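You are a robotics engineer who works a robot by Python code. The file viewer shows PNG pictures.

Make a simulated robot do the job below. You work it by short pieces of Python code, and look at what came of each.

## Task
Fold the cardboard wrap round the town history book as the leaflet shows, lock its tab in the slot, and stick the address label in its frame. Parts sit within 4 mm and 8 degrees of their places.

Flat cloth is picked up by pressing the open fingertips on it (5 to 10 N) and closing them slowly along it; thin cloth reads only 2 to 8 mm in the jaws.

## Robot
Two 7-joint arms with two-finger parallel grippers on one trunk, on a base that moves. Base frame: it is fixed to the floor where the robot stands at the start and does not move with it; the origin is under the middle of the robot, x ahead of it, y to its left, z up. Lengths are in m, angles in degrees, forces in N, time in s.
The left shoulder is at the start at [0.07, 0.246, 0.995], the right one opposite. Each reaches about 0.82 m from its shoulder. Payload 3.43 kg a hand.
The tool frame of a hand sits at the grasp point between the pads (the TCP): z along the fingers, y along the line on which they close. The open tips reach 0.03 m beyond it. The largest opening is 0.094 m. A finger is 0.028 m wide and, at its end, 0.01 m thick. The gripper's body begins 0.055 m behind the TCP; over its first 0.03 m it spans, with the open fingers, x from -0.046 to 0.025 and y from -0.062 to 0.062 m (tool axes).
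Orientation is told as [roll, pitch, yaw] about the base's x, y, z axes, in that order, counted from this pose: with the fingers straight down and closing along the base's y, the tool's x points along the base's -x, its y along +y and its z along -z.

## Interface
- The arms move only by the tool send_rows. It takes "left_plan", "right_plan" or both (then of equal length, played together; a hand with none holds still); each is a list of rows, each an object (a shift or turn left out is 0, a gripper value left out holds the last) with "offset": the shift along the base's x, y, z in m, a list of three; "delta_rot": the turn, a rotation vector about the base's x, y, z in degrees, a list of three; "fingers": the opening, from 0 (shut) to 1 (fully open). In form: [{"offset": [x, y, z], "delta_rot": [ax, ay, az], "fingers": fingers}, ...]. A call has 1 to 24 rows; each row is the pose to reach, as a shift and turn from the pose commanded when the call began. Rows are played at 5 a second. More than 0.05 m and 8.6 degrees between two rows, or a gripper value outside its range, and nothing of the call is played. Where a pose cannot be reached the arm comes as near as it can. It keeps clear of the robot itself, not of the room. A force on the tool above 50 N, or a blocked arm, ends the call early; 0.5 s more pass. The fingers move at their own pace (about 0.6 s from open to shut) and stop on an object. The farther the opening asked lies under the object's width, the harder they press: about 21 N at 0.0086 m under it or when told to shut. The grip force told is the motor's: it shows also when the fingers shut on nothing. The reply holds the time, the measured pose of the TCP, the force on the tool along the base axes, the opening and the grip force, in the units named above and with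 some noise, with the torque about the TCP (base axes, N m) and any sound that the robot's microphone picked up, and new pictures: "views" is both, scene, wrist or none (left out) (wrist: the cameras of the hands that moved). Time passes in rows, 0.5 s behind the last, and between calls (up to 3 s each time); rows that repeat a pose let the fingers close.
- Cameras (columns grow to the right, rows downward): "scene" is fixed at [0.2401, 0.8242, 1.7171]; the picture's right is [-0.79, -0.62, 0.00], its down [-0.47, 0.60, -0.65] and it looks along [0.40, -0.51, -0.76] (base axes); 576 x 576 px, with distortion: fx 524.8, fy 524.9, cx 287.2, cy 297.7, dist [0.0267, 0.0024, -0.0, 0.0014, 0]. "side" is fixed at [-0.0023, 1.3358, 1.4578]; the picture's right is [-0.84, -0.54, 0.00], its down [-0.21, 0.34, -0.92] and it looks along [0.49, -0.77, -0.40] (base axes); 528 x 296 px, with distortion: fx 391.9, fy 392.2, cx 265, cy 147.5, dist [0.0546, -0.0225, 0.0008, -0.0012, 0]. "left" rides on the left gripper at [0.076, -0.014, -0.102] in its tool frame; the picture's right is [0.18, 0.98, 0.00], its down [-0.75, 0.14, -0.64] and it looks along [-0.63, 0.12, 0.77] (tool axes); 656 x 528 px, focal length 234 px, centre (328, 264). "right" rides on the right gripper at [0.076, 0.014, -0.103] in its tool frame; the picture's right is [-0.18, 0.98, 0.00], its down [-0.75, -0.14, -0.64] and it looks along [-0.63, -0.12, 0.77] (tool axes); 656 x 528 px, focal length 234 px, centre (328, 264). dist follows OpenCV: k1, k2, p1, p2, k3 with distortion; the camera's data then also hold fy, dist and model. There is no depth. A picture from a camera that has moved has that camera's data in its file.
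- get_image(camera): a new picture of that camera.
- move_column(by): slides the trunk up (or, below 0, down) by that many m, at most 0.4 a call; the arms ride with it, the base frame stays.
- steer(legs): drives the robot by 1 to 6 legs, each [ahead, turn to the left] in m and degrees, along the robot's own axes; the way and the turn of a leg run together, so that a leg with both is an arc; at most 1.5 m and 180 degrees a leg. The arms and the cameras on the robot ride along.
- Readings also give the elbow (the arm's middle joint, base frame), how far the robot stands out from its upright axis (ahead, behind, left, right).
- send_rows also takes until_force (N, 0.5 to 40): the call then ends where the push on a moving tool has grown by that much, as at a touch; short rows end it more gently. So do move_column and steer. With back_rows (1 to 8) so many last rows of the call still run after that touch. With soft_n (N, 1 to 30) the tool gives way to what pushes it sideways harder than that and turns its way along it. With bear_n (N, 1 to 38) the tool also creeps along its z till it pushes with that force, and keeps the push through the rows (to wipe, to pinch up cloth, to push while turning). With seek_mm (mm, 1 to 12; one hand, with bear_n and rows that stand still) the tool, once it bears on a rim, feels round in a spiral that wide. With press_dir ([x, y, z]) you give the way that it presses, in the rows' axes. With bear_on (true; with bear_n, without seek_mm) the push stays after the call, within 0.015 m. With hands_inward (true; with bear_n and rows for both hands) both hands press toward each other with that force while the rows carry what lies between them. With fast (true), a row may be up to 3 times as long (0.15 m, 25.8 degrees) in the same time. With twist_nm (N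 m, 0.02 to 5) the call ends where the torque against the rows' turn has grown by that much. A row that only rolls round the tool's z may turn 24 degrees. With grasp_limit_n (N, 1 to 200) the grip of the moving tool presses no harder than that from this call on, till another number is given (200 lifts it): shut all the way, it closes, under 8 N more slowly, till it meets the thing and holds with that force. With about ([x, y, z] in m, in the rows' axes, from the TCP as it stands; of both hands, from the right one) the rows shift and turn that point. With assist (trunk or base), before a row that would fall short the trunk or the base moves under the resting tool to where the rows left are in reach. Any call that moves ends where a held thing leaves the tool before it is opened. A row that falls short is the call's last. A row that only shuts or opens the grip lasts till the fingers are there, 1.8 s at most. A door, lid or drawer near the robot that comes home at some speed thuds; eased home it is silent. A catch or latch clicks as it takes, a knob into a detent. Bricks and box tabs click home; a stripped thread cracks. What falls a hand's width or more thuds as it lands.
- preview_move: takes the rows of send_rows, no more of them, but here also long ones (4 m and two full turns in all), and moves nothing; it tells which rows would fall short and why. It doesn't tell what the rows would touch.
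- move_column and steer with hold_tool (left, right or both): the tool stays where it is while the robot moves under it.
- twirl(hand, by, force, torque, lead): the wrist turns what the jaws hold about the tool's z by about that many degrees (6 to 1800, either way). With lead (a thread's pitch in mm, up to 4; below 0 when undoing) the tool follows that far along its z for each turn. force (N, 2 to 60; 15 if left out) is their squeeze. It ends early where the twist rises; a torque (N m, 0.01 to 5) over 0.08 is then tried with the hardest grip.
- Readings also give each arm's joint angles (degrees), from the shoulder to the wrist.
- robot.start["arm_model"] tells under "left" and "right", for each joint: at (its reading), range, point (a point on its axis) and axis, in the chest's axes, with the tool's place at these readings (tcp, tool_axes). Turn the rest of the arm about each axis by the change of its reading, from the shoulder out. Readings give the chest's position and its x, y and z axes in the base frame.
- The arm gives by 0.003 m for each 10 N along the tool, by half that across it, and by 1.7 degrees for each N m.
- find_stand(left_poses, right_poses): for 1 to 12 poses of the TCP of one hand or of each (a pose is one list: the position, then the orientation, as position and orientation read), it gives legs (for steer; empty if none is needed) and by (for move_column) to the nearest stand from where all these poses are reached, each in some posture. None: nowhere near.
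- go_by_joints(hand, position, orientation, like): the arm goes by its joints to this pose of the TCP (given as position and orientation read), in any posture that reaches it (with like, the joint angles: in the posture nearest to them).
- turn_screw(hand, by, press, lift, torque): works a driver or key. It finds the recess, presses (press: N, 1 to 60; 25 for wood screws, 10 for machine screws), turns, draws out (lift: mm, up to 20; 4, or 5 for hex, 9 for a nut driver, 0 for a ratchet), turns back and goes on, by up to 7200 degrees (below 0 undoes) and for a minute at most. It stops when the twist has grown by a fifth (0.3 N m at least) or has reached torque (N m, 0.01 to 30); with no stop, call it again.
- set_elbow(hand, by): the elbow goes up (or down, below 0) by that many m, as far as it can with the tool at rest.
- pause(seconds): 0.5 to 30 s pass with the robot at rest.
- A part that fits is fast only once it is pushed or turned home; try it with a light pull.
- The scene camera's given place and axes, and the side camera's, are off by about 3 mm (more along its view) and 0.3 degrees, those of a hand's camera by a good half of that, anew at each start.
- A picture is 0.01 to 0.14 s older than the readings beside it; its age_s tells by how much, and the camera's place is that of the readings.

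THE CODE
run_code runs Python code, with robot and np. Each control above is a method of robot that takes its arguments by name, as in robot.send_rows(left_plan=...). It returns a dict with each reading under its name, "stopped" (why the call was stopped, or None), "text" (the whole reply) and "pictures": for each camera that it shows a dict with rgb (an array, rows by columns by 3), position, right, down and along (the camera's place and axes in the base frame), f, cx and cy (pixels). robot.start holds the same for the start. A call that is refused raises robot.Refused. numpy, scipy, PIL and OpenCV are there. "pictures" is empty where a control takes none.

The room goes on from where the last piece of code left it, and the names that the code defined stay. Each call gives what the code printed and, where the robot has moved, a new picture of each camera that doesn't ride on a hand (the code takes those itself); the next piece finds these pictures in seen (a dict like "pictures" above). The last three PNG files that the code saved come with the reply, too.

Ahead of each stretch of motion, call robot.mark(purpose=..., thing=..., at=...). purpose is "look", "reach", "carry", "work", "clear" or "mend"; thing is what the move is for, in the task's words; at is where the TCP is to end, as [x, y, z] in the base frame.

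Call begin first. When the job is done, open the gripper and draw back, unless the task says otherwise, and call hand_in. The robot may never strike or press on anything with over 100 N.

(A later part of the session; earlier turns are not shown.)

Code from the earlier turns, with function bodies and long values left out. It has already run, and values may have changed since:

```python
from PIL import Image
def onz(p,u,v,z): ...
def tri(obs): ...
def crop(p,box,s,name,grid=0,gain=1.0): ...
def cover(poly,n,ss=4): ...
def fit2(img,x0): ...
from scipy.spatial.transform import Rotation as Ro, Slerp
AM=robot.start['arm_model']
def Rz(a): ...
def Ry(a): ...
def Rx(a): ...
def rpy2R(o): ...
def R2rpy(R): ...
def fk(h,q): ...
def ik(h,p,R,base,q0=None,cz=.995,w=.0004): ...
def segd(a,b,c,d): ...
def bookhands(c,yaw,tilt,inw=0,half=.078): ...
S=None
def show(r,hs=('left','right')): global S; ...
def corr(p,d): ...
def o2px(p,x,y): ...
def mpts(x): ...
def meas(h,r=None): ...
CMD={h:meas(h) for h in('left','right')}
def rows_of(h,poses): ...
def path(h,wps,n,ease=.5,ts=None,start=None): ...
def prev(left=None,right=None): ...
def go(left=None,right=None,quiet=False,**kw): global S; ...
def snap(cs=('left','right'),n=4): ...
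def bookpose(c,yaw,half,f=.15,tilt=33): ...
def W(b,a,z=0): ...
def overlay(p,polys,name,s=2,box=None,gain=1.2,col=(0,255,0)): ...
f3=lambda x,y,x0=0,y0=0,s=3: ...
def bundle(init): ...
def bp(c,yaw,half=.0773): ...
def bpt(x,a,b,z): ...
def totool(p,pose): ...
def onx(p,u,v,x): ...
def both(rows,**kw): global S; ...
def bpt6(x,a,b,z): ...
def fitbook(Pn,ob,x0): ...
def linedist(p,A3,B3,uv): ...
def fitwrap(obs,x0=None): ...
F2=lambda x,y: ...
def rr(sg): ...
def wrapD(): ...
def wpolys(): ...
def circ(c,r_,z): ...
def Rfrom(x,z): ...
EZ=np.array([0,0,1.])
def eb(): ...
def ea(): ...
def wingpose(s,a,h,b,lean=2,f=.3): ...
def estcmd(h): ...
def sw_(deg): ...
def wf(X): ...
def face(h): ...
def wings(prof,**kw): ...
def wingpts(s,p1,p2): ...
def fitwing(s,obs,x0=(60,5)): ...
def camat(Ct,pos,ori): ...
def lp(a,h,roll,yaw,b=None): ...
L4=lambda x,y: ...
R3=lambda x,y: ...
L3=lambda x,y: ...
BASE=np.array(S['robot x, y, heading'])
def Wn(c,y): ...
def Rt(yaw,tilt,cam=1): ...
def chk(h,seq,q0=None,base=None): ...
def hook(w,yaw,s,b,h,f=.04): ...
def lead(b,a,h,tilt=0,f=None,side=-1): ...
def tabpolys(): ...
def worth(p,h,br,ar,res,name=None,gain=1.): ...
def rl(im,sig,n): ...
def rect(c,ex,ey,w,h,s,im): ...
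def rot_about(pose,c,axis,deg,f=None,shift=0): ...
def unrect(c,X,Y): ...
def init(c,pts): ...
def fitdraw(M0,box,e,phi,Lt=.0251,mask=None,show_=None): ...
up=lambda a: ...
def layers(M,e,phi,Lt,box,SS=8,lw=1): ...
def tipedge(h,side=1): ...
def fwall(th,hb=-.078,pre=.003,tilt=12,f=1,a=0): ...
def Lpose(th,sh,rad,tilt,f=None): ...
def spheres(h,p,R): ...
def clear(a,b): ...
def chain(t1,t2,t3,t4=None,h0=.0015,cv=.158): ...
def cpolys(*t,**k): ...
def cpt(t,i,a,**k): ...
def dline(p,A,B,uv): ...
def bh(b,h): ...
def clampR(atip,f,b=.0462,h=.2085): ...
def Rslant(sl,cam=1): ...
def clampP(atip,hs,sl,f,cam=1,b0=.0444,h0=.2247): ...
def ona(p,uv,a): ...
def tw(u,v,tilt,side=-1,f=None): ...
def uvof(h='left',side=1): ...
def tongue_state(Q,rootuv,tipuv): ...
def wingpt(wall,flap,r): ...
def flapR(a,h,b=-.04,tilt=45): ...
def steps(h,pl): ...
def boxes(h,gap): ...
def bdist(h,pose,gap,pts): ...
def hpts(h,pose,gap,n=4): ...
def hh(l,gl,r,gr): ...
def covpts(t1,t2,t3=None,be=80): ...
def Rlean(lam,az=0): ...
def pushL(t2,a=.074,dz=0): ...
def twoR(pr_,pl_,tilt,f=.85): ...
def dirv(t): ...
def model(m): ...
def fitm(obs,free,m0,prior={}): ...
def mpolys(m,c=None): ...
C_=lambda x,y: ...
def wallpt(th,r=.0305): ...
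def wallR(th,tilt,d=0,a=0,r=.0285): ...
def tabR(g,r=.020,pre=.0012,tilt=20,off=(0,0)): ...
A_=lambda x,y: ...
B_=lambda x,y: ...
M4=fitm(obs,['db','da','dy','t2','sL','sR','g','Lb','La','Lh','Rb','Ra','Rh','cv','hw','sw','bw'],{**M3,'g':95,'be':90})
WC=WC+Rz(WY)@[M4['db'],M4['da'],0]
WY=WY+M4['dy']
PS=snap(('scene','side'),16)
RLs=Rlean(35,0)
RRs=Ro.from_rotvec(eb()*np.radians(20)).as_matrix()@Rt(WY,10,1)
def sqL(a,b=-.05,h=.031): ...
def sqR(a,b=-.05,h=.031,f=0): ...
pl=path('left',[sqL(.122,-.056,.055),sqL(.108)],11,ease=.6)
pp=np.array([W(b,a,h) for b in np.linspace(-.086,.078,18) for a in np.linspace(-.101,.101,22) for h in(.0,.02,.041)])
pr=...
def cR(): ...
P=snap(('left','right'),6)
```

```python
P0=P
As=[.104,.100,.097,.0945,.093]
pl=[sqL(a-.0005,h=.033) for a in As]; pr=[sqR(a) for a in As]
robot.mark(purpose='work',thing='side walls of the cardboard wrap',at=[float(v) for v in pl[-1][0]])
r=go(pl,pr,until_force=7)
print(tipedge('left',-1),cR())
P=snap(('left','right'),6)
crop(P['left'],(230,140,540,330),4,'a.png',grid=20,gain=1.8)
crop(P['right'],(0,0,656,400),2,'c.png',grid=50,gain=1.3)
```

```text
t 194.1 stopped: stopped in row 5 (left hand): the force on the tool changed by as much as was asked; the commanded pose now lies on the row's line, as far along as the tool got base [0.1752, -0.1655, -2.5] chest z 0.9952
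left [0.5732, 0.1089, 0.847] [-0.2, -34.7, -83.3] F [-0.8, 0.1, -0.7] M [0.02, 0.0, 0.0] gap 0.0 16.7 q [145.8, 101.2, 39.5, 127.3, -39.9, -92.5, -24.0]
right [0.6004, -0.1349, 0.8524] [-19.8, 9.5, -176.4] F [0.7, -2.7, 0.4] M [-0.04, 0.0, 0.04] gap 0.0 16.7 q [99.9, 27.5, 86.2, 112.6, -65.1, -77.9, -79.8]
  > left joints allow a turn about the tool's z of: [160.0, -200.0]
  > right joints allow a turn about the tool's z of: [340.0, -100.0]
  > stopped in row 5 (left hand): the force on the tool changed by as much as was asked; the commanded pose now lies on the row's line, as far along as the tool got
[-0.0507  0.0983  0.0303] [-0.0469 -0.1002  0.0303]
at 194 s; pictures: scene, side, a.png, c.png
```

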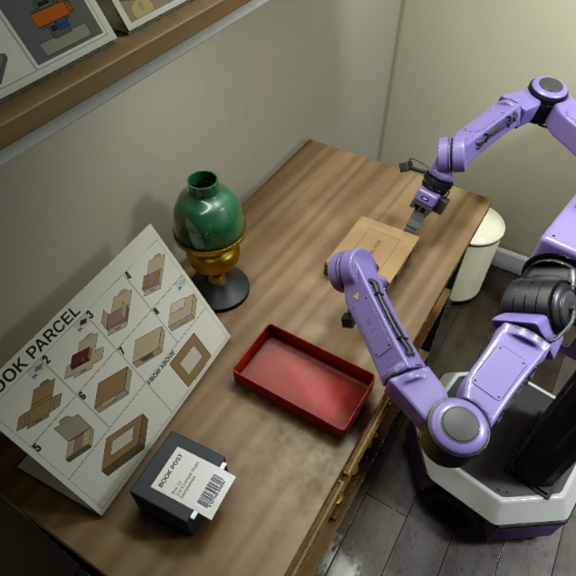

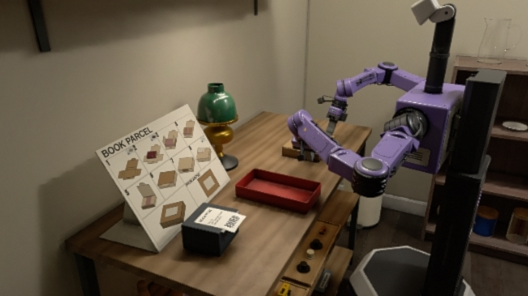

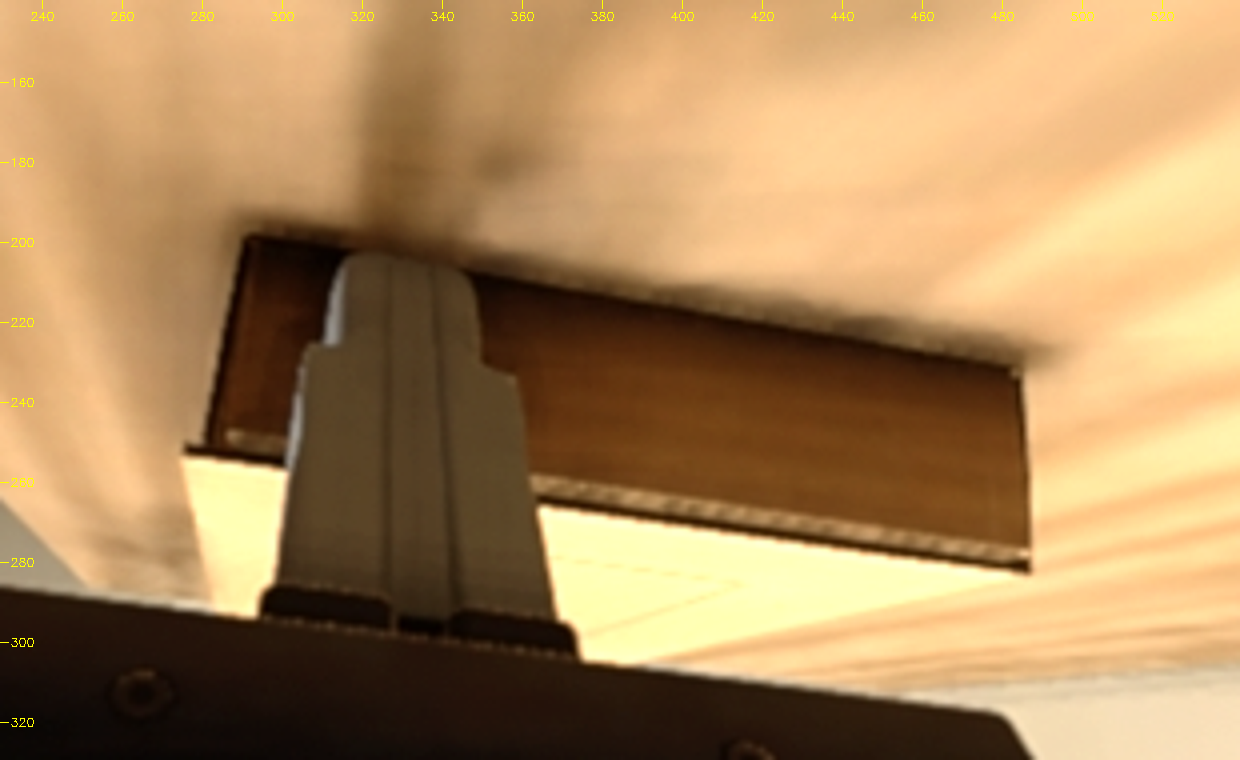

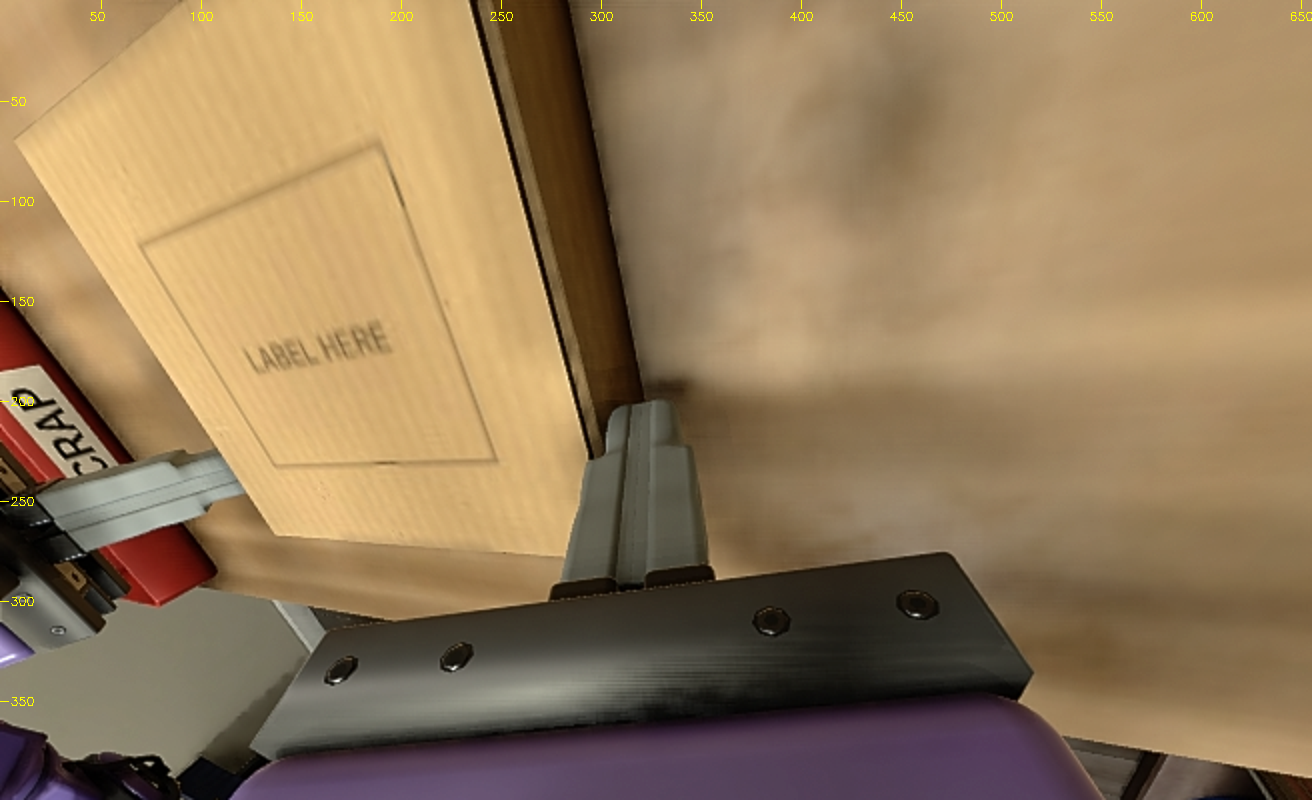

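```python
P1=P
sc,sd=PS['scene'],PS['side']
pairs={'A':((177.3,446),(207.5,206.3)),'B':((150,486),(193.3,221.3)),'C':((211.4,520),(234,232.3)),'D':((235.7,476.5),(246,215.8)),
'pA':((171.8,430.5),(203,202)),'pB':((130,490.5),(181.3,224.3)),'pC':((186,520.5),(218.5,233)),'pD':((224,457),(237.5,209)),'pCb':((191,535.5),(220,256))}
for k,(u,v) in pairs.items(): print(k,tri([(sc,*u),(sd,*v)]))
for z in(.87,.875,.88):
    Q=np.array([onz(sc,*pairs[k][0],z) for k in 'ABCD']); print(z,Q.round(4).tolist(),[np.linalg.norm(Q[i]-Q[(i+1)%4]).round(4) for i in range(4)])
print('bar',onz(sc,192,518,.875),onz(sc,224,462.5,.875))
print('tray',[onz(sc,*u,.84).round(3) for u in((270,325),(234,368),(345,423),(376,373))])
# frame on the cover, from right camera
Rr=P1['right']
fr=[(190,70),(68,122),(137.5,232),(248,229.5)]
print([wf(onz(Rr,*u,.8415)) for u in fr]); print([wf(onz(Rr,*u,.8415)) for u in((7,69),(137,267))])
print(AM['left']['range'])
```

```text
A (array([0.625288  , 0.63699826, 0.88053601]), [0.0028, 0.0028])
B (array([0.61069615, 0.7109591 , 0.87954485]), [0.0024, 0.0024])
C (array([0.49837271, 0.68742914, 0.87425581]), [0.0022, 0.0022])
D (array([0.51352946, 0.61387551, 0.87644222]), [0.0021, 0.0021])
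pA (array([0.65480493, 0.62206783, 0.8769708 ]), [0.0025, 0.0025])
pB (array([0.6309161 , 0.73476125, 0.87704514]), [0.0018, 0.0018])
pC (array([0.52791467, 0.71223353, 0.8759723 ]), [0.0019, 0.0019])
pD (array([0.55016838, 0.60185775, 0.87866465]), [0.0021, 0.0021])
pCb (array([0.52695522, 0.71392003, 0.80787608]), [0.0008, 0.0008])
0.87 [[0.6276, 0.6333, 0.87], [0.6127, 0.7084, 0.87], [0.4977, 0.6857, 0.87], [0.5137, 0.6113, 0.87]] [np.float64(0.0766), np.float64(0.1172), np.float64(0.0761), np.float64(0.1159)]
0.875 [[0.6253, 0.6345, 0.875], [0.6105, 0.7091, 0.875], [0.4961, 0.6865, 0.875], [0.5121, 0.6126, 0.875]] [np.float64(0.0761), np.float64(0.1165), np.float64(0.0756), np.float64(0.1153)]
0.88 [[0.623, 0.6356, 0.88], [0.6082, 0.7098, 0.88], [0.4946, 0.6874, 0.88], [0.5105, 0.6138, 0.88]] [np.float64(0.0757), np.float64(0.1158), np.float64(0.0752), np.float64(0.1146)]
bar [0.52185953 0.70284961 0.875     ] [0.54318132 0.60695689 0.875     ]
tray [array([0.684, 0.317, 0.84 ]), array([0.672, 0.443, 0.84 ]), array([0.433, 0.406, 0.84 ]), array([0.445, 0.28 , 0.84 ])]
[array([ 0.0386, -0.0626,  0.0415]), array([0.0381, 0.061 , 0.0415]), array([-0.0441,  0.0593,  0.0415]), array([-0.0436, -0.0624,  0.0415])]
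[array([0.0742, 0.0924, 0.0415]), array([-0.0817,  0.0962,  0.0415])]
[[-66.0, 170.0], [-23.0, 147.0], [-147.0, 147.0], [2.0, 144.0], [-164.0, 164.0], [-164.0, 164.0], [-172.0, 172.0]]
at 194 s; pictures: none, as the robot has not moved
```

```python
LQ=np.array([onz(sc,*pairs[k][0],.876) for k in 'ABCD'])
LC=LQ.mean(0); d=(LQ[0]+LQ[1]-LQ[2]-LQ[3]); e=(LQ[1]+LQ[2]-LQ[0]-LQ[3])
LY=(np.degrees(np.arctan2(d[1],d[0]))+np.degrees(np.arctan2(-e[0],e[1])))/2; print(LC,LY,np.degrees(np.arctan2(d[1],d[0])))
LL,LW=.116,.076
def Rh(yaw,pitch,cam=1):
    """level pinch: fingers along yaw, pitched down; cam=+1 camera on the left"""
    t=np.radians(pitch); f=Rz(yaw)@[1,0,0]; l=Rz(yaw)@[0,1,0]
    return Rfrom(cam*l,f*np.cos(t)-EZ*np.sin(t))
DEP=.017
def grasp(back=0,up=0,cam=1,f=None,pitch=0):
    R=Rh(LY,pitch,cam); u=Rz(LY)@[1,0,0]
    return (LC+u*(-LL/2+DEP-back)+EZ*up-R@[0,0,.03],R,f)
def lay(th,up=0,cam=1,f=None):
    R=Rh(WY-90,th,cam); far=W(-.003,-.001-LL/2,.042+up)
    return (far-R@[0,0,.03+LL-DEP],R,f)
for cam in(1,-1):
    print('cam',cam)
    q=chk('left',[('mid',np.array([.5,.3,.97]),Rh(-45,25,cam)),('mid2',np.array([.45,.5,.95]),Rh(-10,10,cam)),('pre',)+grasp(.05,0,cam)[:2],('grasp',)+grasp(0,0,cam)[:2],('lift',)+grasp(.03,.06,cam)[:2],('mid',np.array([.5,.3,.97]),Rh(-45,10,cam)),('lay',)+lay(12,0,cam)[:2]])
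print(S['left_joint angles'],S['left_elbow'])
```

```text
[0.56061643 0.66086736 0.876     ] 11.384687424427273 11.06855607373762
cam 1
left mid err 0.0000 q [ 161.  141.   76.  119.  -20. -128.  -82.] elbow [0.21 0.28 0.8 ] wrist [0.38 0.42 1.05]
left mid2 err 0.0001 q [ 168.  145.   91.   98.  -44. -117.  -99.] elbow [0.22 0.27 0.78] wrist [0.27 0.53 0.98]
left pre err 0.0000 q [ 167.  143.   89.   74.  -58.  -85. -134.] elbow [0.22 0.28 0.79] wrist [0.26 0.6  0.88]
left grasp err 0.0000 q [ 168.  139.   81.   69.  -59.  -76. -139.] elbow [0.23 0.29 0.8 ] wrist [0.3  0.61 0.88]
left lift err 0.0000 q [ 162.  137.   87.   76.  -58.  -79. -129.] elbow [0.21 0.3  0.81] wrist [0.28 0.6  0.94]
left mid err 0.0000 q [ 141.  144.   78.  118.  -17.  -99. -111.] elbow [0.13 0.28 0.82] wrist [0.37 0.43 1.  ]
left lay err 0.0001 q [  73.   88.   93.  113.    6.  -64. -170.] elbow [0.3  0.36 0.99] wrist [0.61 0.24 0.91]
cam -1
left mid err 0.0000 q [113. 137.  91. 119. -15. -92.  61.] elbow [0.09 0.31 0.92] wrist [0.38 0.42 1.05]
left mid2 err 0.0000 q [112. 145.  89.  98. -17. -71.  42.] elbow [0.06 0.28 0.91] wrist [0.27 0.53 0.98]
left pre err 0.0000 q [131. 139.  77.  74. -23. -59.  23.] elbow [0.12 0.29 0.86] wrist [0.26 0.6  0.88]
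left grasp err 0.0000 q [135. 133.  72.  69. -24. -54.  21.] elbow [0.15 0.31 0.86] wrist [0.3  0.61 0.88]
left lift err 0.0000 q [126. 135.  82.  76. -25. -55.  30.] elbow [0.12 0.31 0.89] wrist [0.28 0.6  0.94]
left mid err 0.0000 q [113. 141.  85. 118.  -5. -83.  46.] elbow [0.08 0.29 0.91] wrist [0.37 0.43 1.  ]
left lay err 0.0000 q [ 96.  88.  70. 113.   6. -64.   9.] elbow [0.3  0.36 0.99] wrist [0.61 0.24 0.91]
[145.8, 101.2, 39.5, 127.3, -39.9, -92.5, -24.0] [0.2666, 0.3722, 0.9507]
at 194 s; pictures: none, as the robot has not moved
```

```python
CMD['left']=meas('left'); CMD['right']=meas('right')
pL,RL0=CMD['left']; pR,RR0=CMD['right']
Rg=grasp(0,0,-1)[1]
print('turn',np.degrees(Ro.from_matrix(Rg@RL0.T).magnitude()))
sl=lambda A,B,t: Slerp([0,1],Ro.from_matrix([A,B]))(t).as_matrix()
Rm=sl(RL0,Rg,.36)
def topR(b,a,h,f=None,tilt=0):
    R=Rt(WY,tilt,1); return (W(b,a,h)-R@[0,0,.03],R,f)
plA=path('left',[(pL+ea()*.014+EZ*.006,RL0,None),(np.array([.575,.155,.895]),sl(RL0,Rg,.10),None),(np.array([.575,.235,.945]),Rm,.42)],13,ease=.4,ts=[.2,.55,1])
prA=path('right',[(pR-ea()*.012+EZ*.004,RR0,None),(pR-ea()*.008+EZ*.035+eb()*.015,sl(RR0,Rt(WY,0,1),.4),None),topR(0,-.095,.085)],13,ease=.5,ts=[.25,.62,1])
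print(steps('left',plA),steps('right',prA))
print([round(bdist('left',x,0,pp),4) for x in plA]); print([round(bdist('right',x,0,pp),4) for x in prA])
plB=path('left',[(np.array([.535,.43,.965]),sl(Rm,Rg,.5),None),(grasp(.06,.035,-1)[0]+[.015,-.04,0],sl(Rm,Rg,.9),None),grasp(.045,.0,-1)],22,ease=.4,start=plA[-1][:2],ts=[.42,.82,1])
q=S['left_joint angles']
for i,x in enumerate(plA+plB):
    q,e,pts=ik('left',x[0],x[1],BASE,q)
    if i%2==0: print(i,round(e,4),x[0].round(3),q.round(0),'el',pts[3].round(2),'wr',pts[5].round(2),'low',hpts('left',x,.04)[:,2].min().round(3))
chk('right',[('w',)+prA[-1][:2]])
prev(plA,prA)
prev((plA+plB)[2::2]+[plB[-1],grasp(0,0,-1)])
```

```text
turn 158.94728533494157
(np.float64(0.017), np.float64(8.2)) (np.float64(0.012), np.float64(3.1))
[0.0063, 0.0089, 0.0118, 0.0163, 0.0264, 0.0416, 0.0576, 0.0737, 0.0894, 0.1054, 0.1214, 0.1361, 0.1488]
[0.0056, 0.0085, 0.0118, 0.0125, 0.0114, 0.0107, 0.0155, 0.0215, 0.0267, 0.0318, 0.0365, 0.0406, 0.044]
0 0.0 [0.573 0.112 0.848] [146. 102.  40. 126. -39. -94. -24.] el [0.26 0.36 0.95] wr [0.56 0.22 1.  ] low 0.815
2 0.0 [0.572 0.122 0.853] [146. 104.  42. 126. -38. -97. -24.] el [0.26 0.36 0.94] wr [0.56 0.23 1.01] low 0.82
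4 0.0 [0.573 0.136 0.869] [146. 108.  45. 124. -34. -99. -21.] el [0.25 0.36 0.93] wr [0.55 0.26 1.02] low 0.836
6 0.0 [0.575 0.155 0.895] [ 146.  111.   50.  122.  -29. -101.  -16.] el [0.24 0.36 0.91] wr [0.54 0.29 1.03] low 0.861
8 0.0 [0.575 0.18  0.915] [145. 119.  55. 120. -26. -99. -11.] el [0.21 0.34 0.89] wr [0.52 0.33 1.02] low 0.882
10 0.0 [0.575 0.21  0.932] [144. 125.  59. 118. -24. -96.  -6.] el [0.19 0.33 0.87] wr [0.5  0.36 1.01] low 0.888
12 0.0 [0.575 0.235 0.945] [144. 129.  62. 117. -24. -93.  -2.] el [0.18 0.32 0.86] wr [0.48 0.39 1.01] low 0.89
14 0.0 [0.572 0.266 0.953] [144. 131.  65. 114. -22. -93.   0.] el [0.18 0.32 0.85] wr [0.46 0.41 1.  ] low 0.892
16 0.0 [0.566 0.304 0.959] [143. 133.  68. 110. -21. -91.   3.] el [0.17 0.31 0.85] wr [0.44 0.44 0.99] low 0.894
18 0.0 [0.558 0.348 0.963] [143. 136.  71. 106. -21. -88.   7.] el [0.16 0.3  0.84] wr [0.41 0.47 0.98] low 0.895
20 0.0 [0.546 0.394 0.965] [142. 138.  74. 102. -21. -84.  11.] el [0.15 0.3  0.84] wr [0.39 0.5  0.97] low 0.898
22 0.0 [0.531 0.441 0.965] [140. 140.  76.  99. -23. -80.  15.] el [0.14 0.29 0.84] wr [0.36 0.52 0.96] low 0.896
24 0.0 [0.504 0.491 0.956] [139. 141.  80.  94. -23. -77.  19.] el [0.13 0.29 0.84] wr [0.32 0.54 0.95] low 0.883
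26 0.0 [0.473 0.538 0.939] [137. 143.  82.  88. -23. -75.  22.] el [0.12 0.28 0.84] wr [0.28 0.56 0.93] low 0.866
28 0.0 [0.451 0.577 0.921] [135. 143.  82.  83. -25. -71.  25.] el [0.12 0.28 0.84] wr [0.26 0.58 0.91] low 0.849
30 0.0 [0.447 0.605 0.905] [135. 142.  81.  80. -27. -66.  26.] el [0.12 0.29 0.84] wr [0.26 0.59 0.9 ] low 0.836
32 0.0 [0.447 0.625 0.889] [136. 140.  80.  76. -28. -63.  27.] el [0.13 0.29 0.85] wr [0.26 0.6  0.89] low 0.823
34 0.0 [0.447 0.638 0.876] [136. 140.  78.  73. -29. -61.  27.] el [0.13 0.29 0.85] wr [0.26 0.6  0.88] low 0.812
right w err 0.0000 q [ 110.    3.   84.   76.  -34. -110.  -81.] elbow [ 0.51 -0.41  1.09] wrist [ 0.65 -0.11  1.1 ]
preview: every row is in reach
preview: every row is in reach
at 194 s; pictures: scene, side
```

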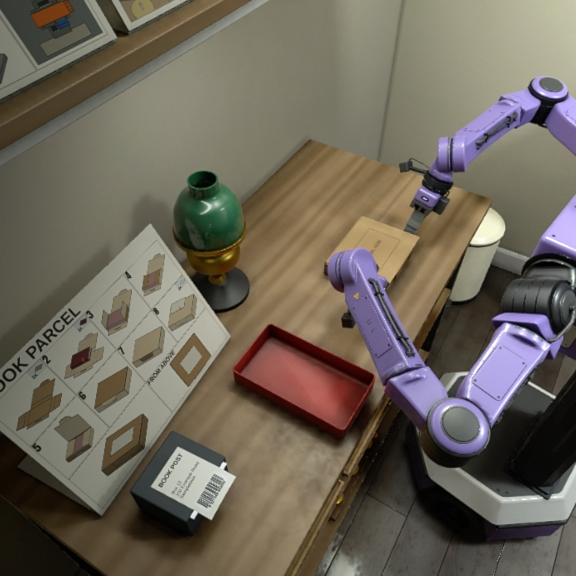

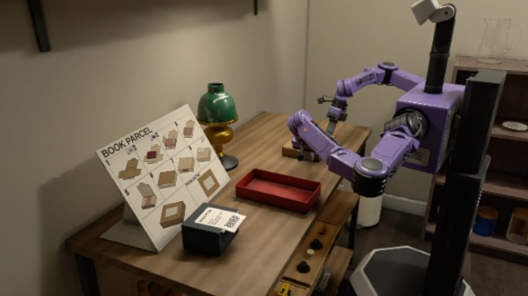

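```python
robot.mark(purpose='clear',thing='cardboard wrap',at=[float(v) for v in plA[-1][0]])
r=go(plA,prA)
P=snap(('left','right','scene'),8); P2=P
crop(P['left'],(0,0,656,400),2,'a.png',grid=50,gain=1.5)
crop(P['right'],(0,0,656,400),2,'c.png',grid=50,gain=1.3)
crop(P['scene'],(300,190,460,320),7,'b.png',grid=20,gain=1.3)
```

```text
t 197.4 stopped: None base [0.1752, -0.1655, -2.5] chest z 0.9947
left [0.5744, 0.2357, 0.9446] [-49.3, -60.0, -4.0] F [-0.3, 0.7, -0.6] M [0.03, -0.03, 0.0] gap 0.0388 0.0 q [143.8, 128.7, 61.7, 117.3, -23.8, -92.7, -2.4]
right [0.6477, -0.1048, 0.9161] [-0.7, 0.0, -173.5] F [-0.7, -0.3, -0.4] M [0.03, 0.01, 0.01] gap 0.0 16.7 q [111.6, 4.2, 82.9, 78.6, -33.3, -107.6, -81.7]
  > left joints allow a turn about the tool's z of: [190.0, -250.0]
  > right joints allow a turn about the tool's z of: [200.0, -130.0]
at 197 s; pictures: scene, side, a.png, c.png, b.png
```

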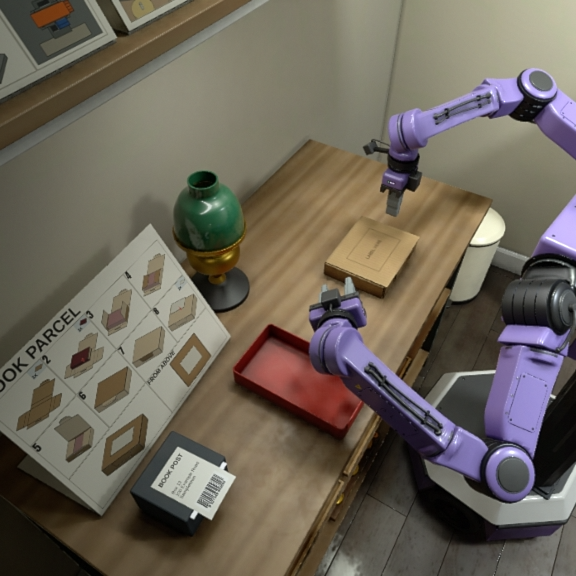

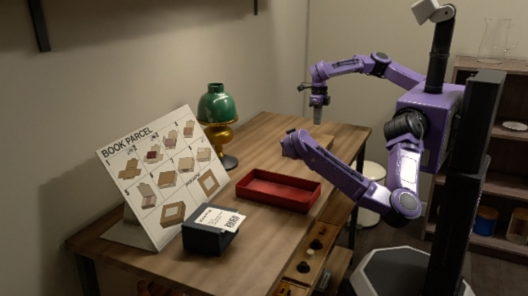

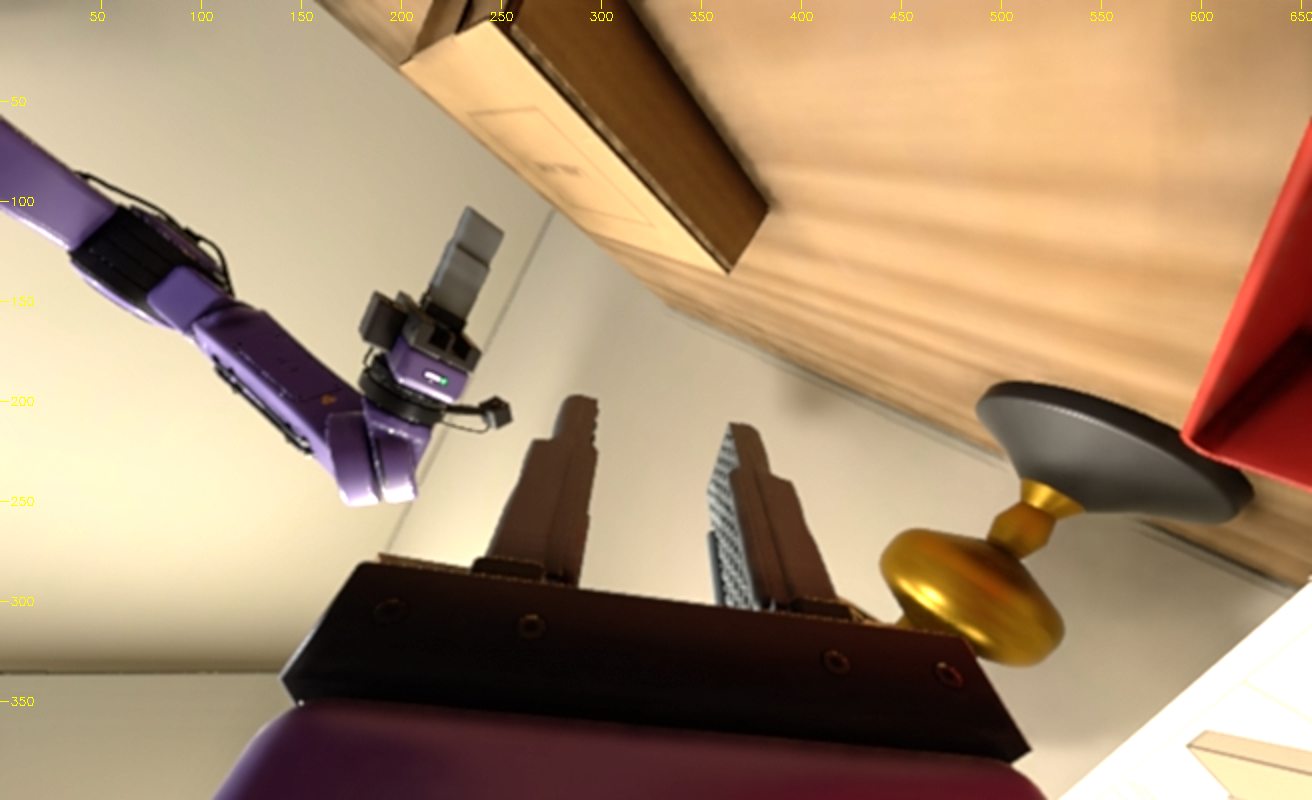

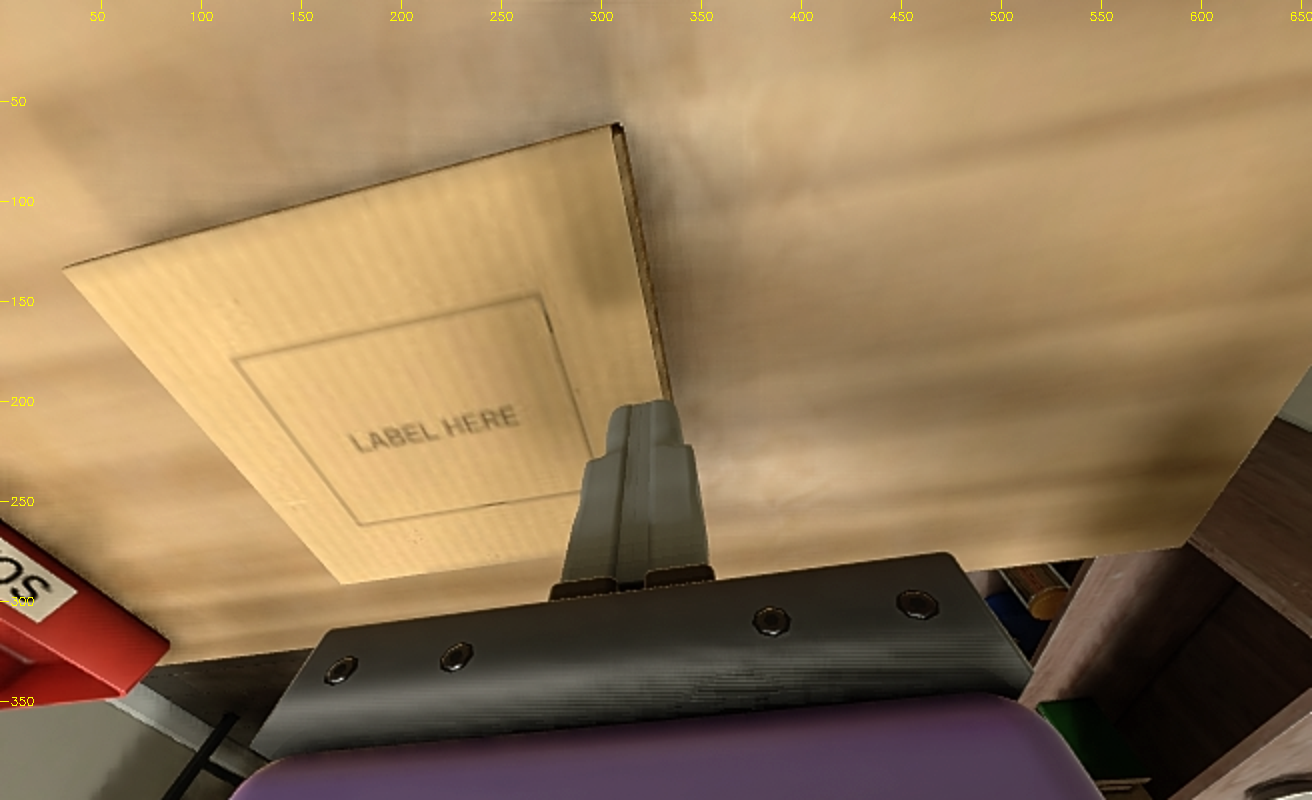

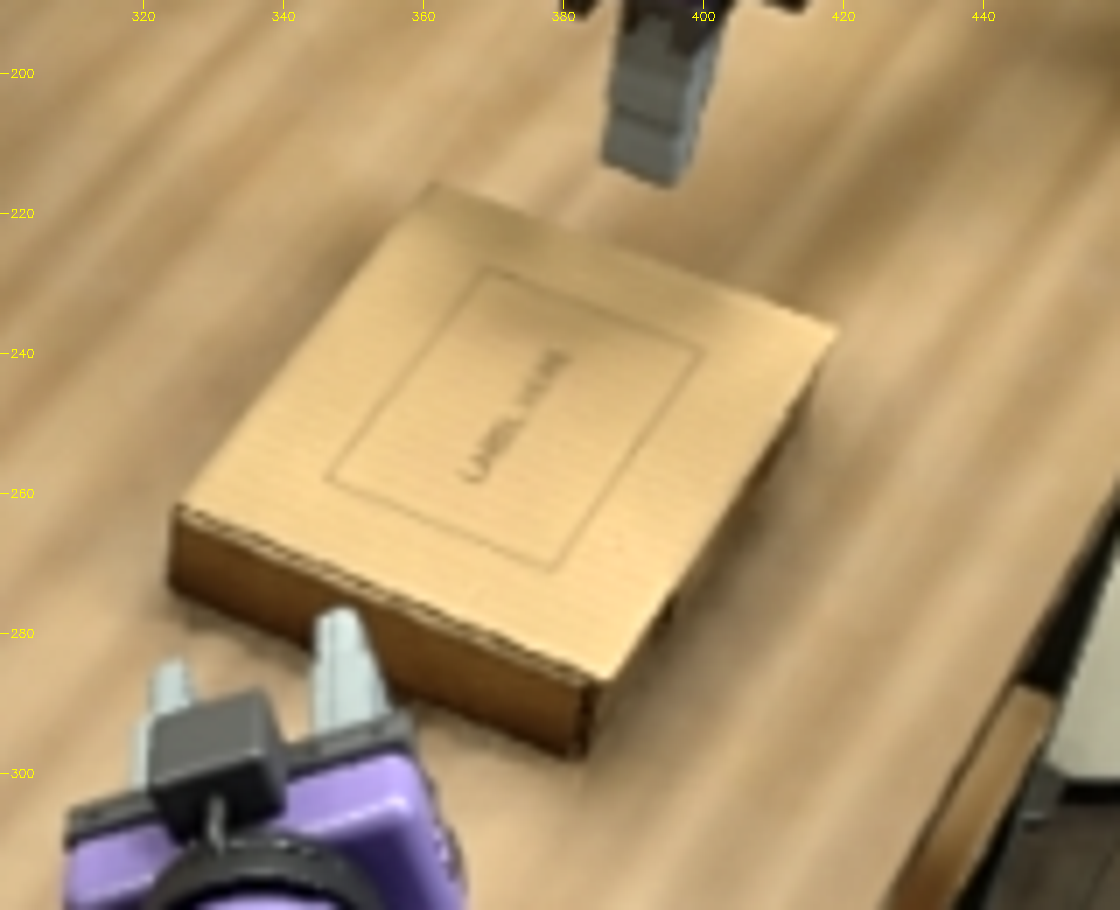

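```python
a1=crop(P['left'],(190,0,290,50),12,'a.png',grid=10,gain=1.6)
a2=crop(P['left'],(320,80,420,145),12,'a.png',grid=10,gain=1.6)
Image.fromarray(np.vstack([a1,a2])).save('a.png')
a1=crop(P['right'],(285,50,335,110),12,'c.png',grid=10,gain=1.3); a2=crop(P['right'],(15,110,65,170),12,'c.png',grid=10,gain=1.3)
Image.fromarray(np.hstack([a1,a2])).save('c.png')
overlay(P['right'],mpolys({**M4,'sL':90,'sR':90},'R'),'b.png',3,(0,30,400,320),1.3)
```

```text
at 197 s; pictures: a.png, c.png, b.png
```

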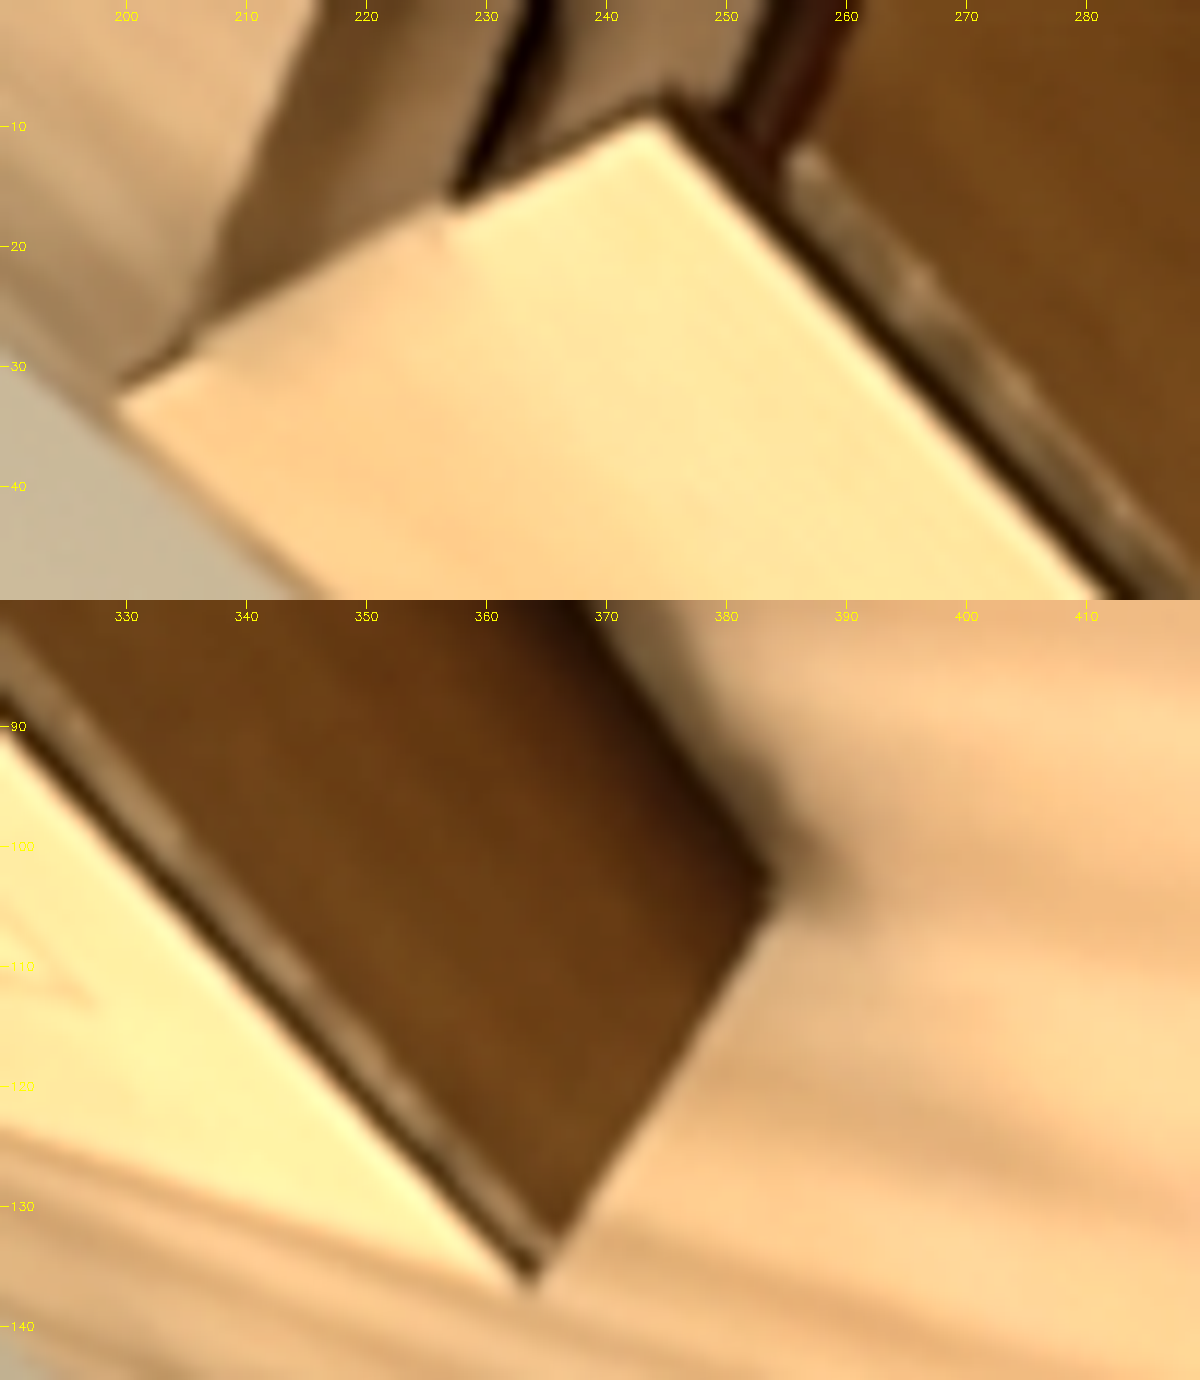

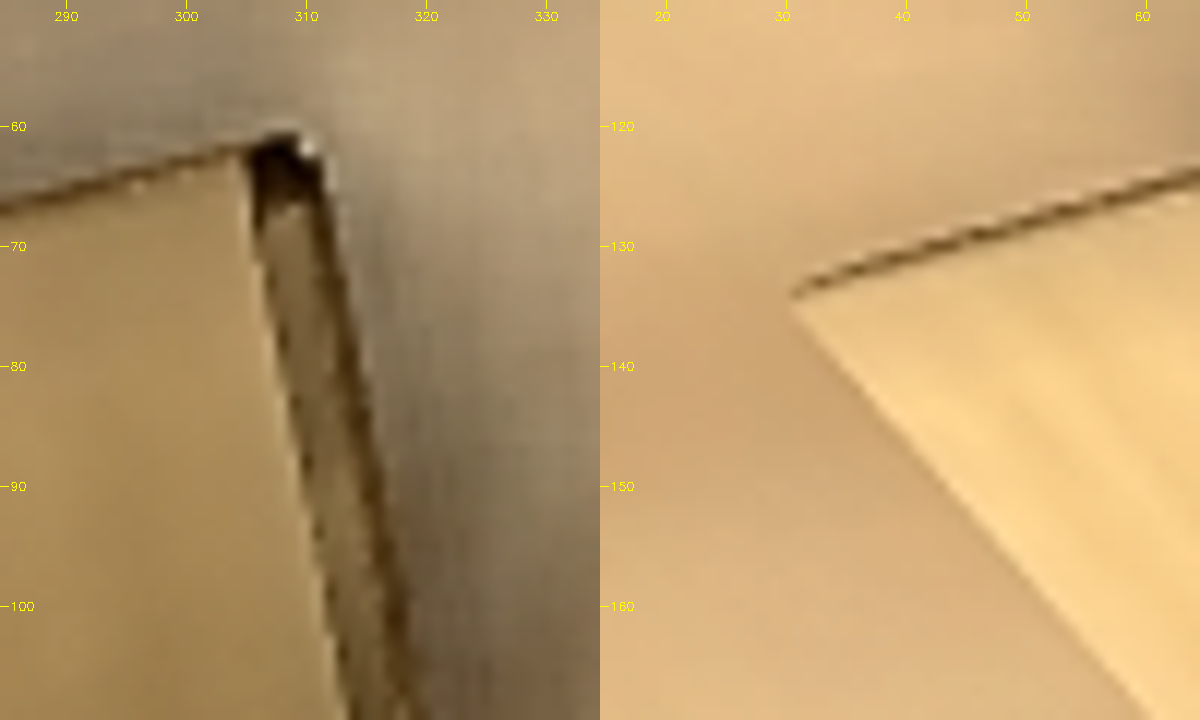

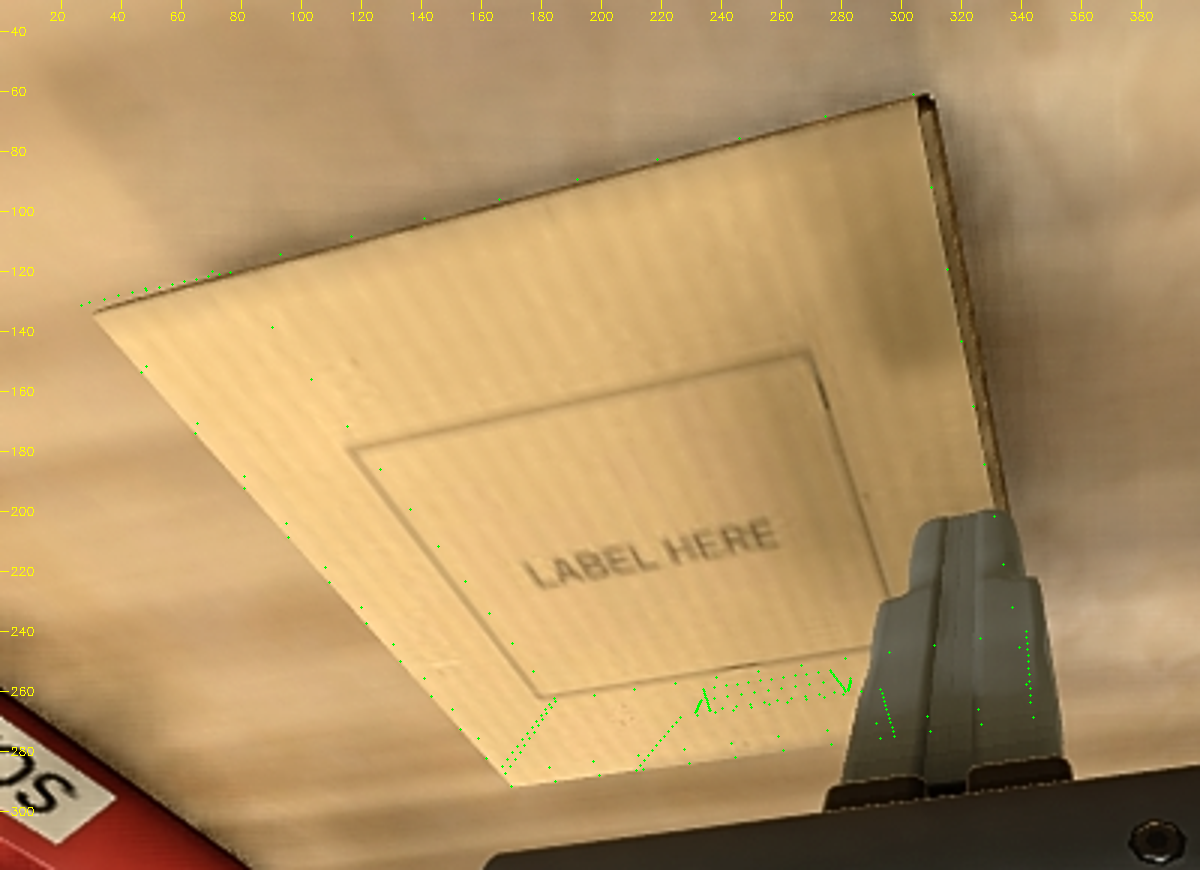

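```python
L,Rr,Sc=P['left'],P['right'],P['scene']
obs=[('L',L,'cfLo',(243.6,9)),('L',L,'cbLo',(363,137.3)),('L',L,'cfRo',(198.8,33)),('L',L,'w1Lf',(256.8,11.2)),('L',L,'w0Lb',(384.7,103.5)),('L',L,'w1Lb',(366,133)),
('R',Rr,'cbRo',(305,62.6)),('R',Rr,'cbLo',(30.5,134.7)),('R',Rr,'cfLo',(170,291.7)),('R',Rr,'w1Rb',(310.2,66)),
('S',Sc,'cbRo',(361.3,215.3)),('S',Sc,'cfRo',(419.3,237)),('S',Sc,'cbLo',(324.8,261.5)),('S',Sc,'cfLo',(386.7,286.3))]
M5=fitm(obs,['db','da','dy','t2','sL','sR','Lb','La','Lh','Rb','Ra','Rh'],M4)
plB=path('left',[(np.array([.535,.43,.965]),sl(Rm,Rg,.5),None),(grasp(.06,.035,-1)[0]+[.015,-.04,0],sl(Rm,Rg,.9),None),grasp(.045,.004,-1)],22,ease=.4,ts=[.42,.82,1])
print(steps('left',plB))
robot.mark(purpose='reach',thing='address label',at=[float(v) for v in plB[-1][0]])
r=go(plB)
P=snap(('left','scene','side'),8); P3=P
crop(P['left'],(100,50,560,350),3,'a.png',grid=20,gain=1.5)
crop(P['scene'],(120,400,340,576),5,'b.png',grid=20,gain=1.2)
crop(P['side'],(170,170,340,280),7,'c.png',grid=20,gain=1.3)
```

```text
{'db': ((0.0006), 0.0008), 'da': ((-0.0005), 0.0011), 'dy': ((0.0), 0.2), 't2': ((179.4), 0.2), 'sL': ((89.2), 2.1), 'sR': ((87.6), 0.9), 'Lb': ((-0.0), 0.0009), 'La': ((0.0017), 0.0014), 'Lh': ((-0.0007), 0.0005), 'Rb': ((0.0011), 0.0009), 'Ra': ((0.0015), 0.0012), 'Rh': ((0.0013), 0.0006)}
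[('Lw1Lb', 0.2, 1.5), ('RcbRo', -0.2, 2.6), ('RcfLo', 1.0, 1.2), ('Rw1Rb', -0.2, -2.4)]
(np.float64(0.03), np.float64(6.4))
t 202.4 stopped: None base [0.1752, -0.1655, -2.5] chest z 0.9975
left [0.448, 0.6382, 0.8815] [-90.1, 0.0, 101.5] F [-0.1, -0.2, -0.6] M [0.02, -0.02, -0.01] gap 0.0388 0.1 q [136.3, 140.5, 78.7, 75.3, -29.9, -60.5, 28.1]
  > left joints allow a turn about the tool's z of: [220.0, -190.0]
at 202 s; pictures: scene, side, a.png, b.png, c.png
```

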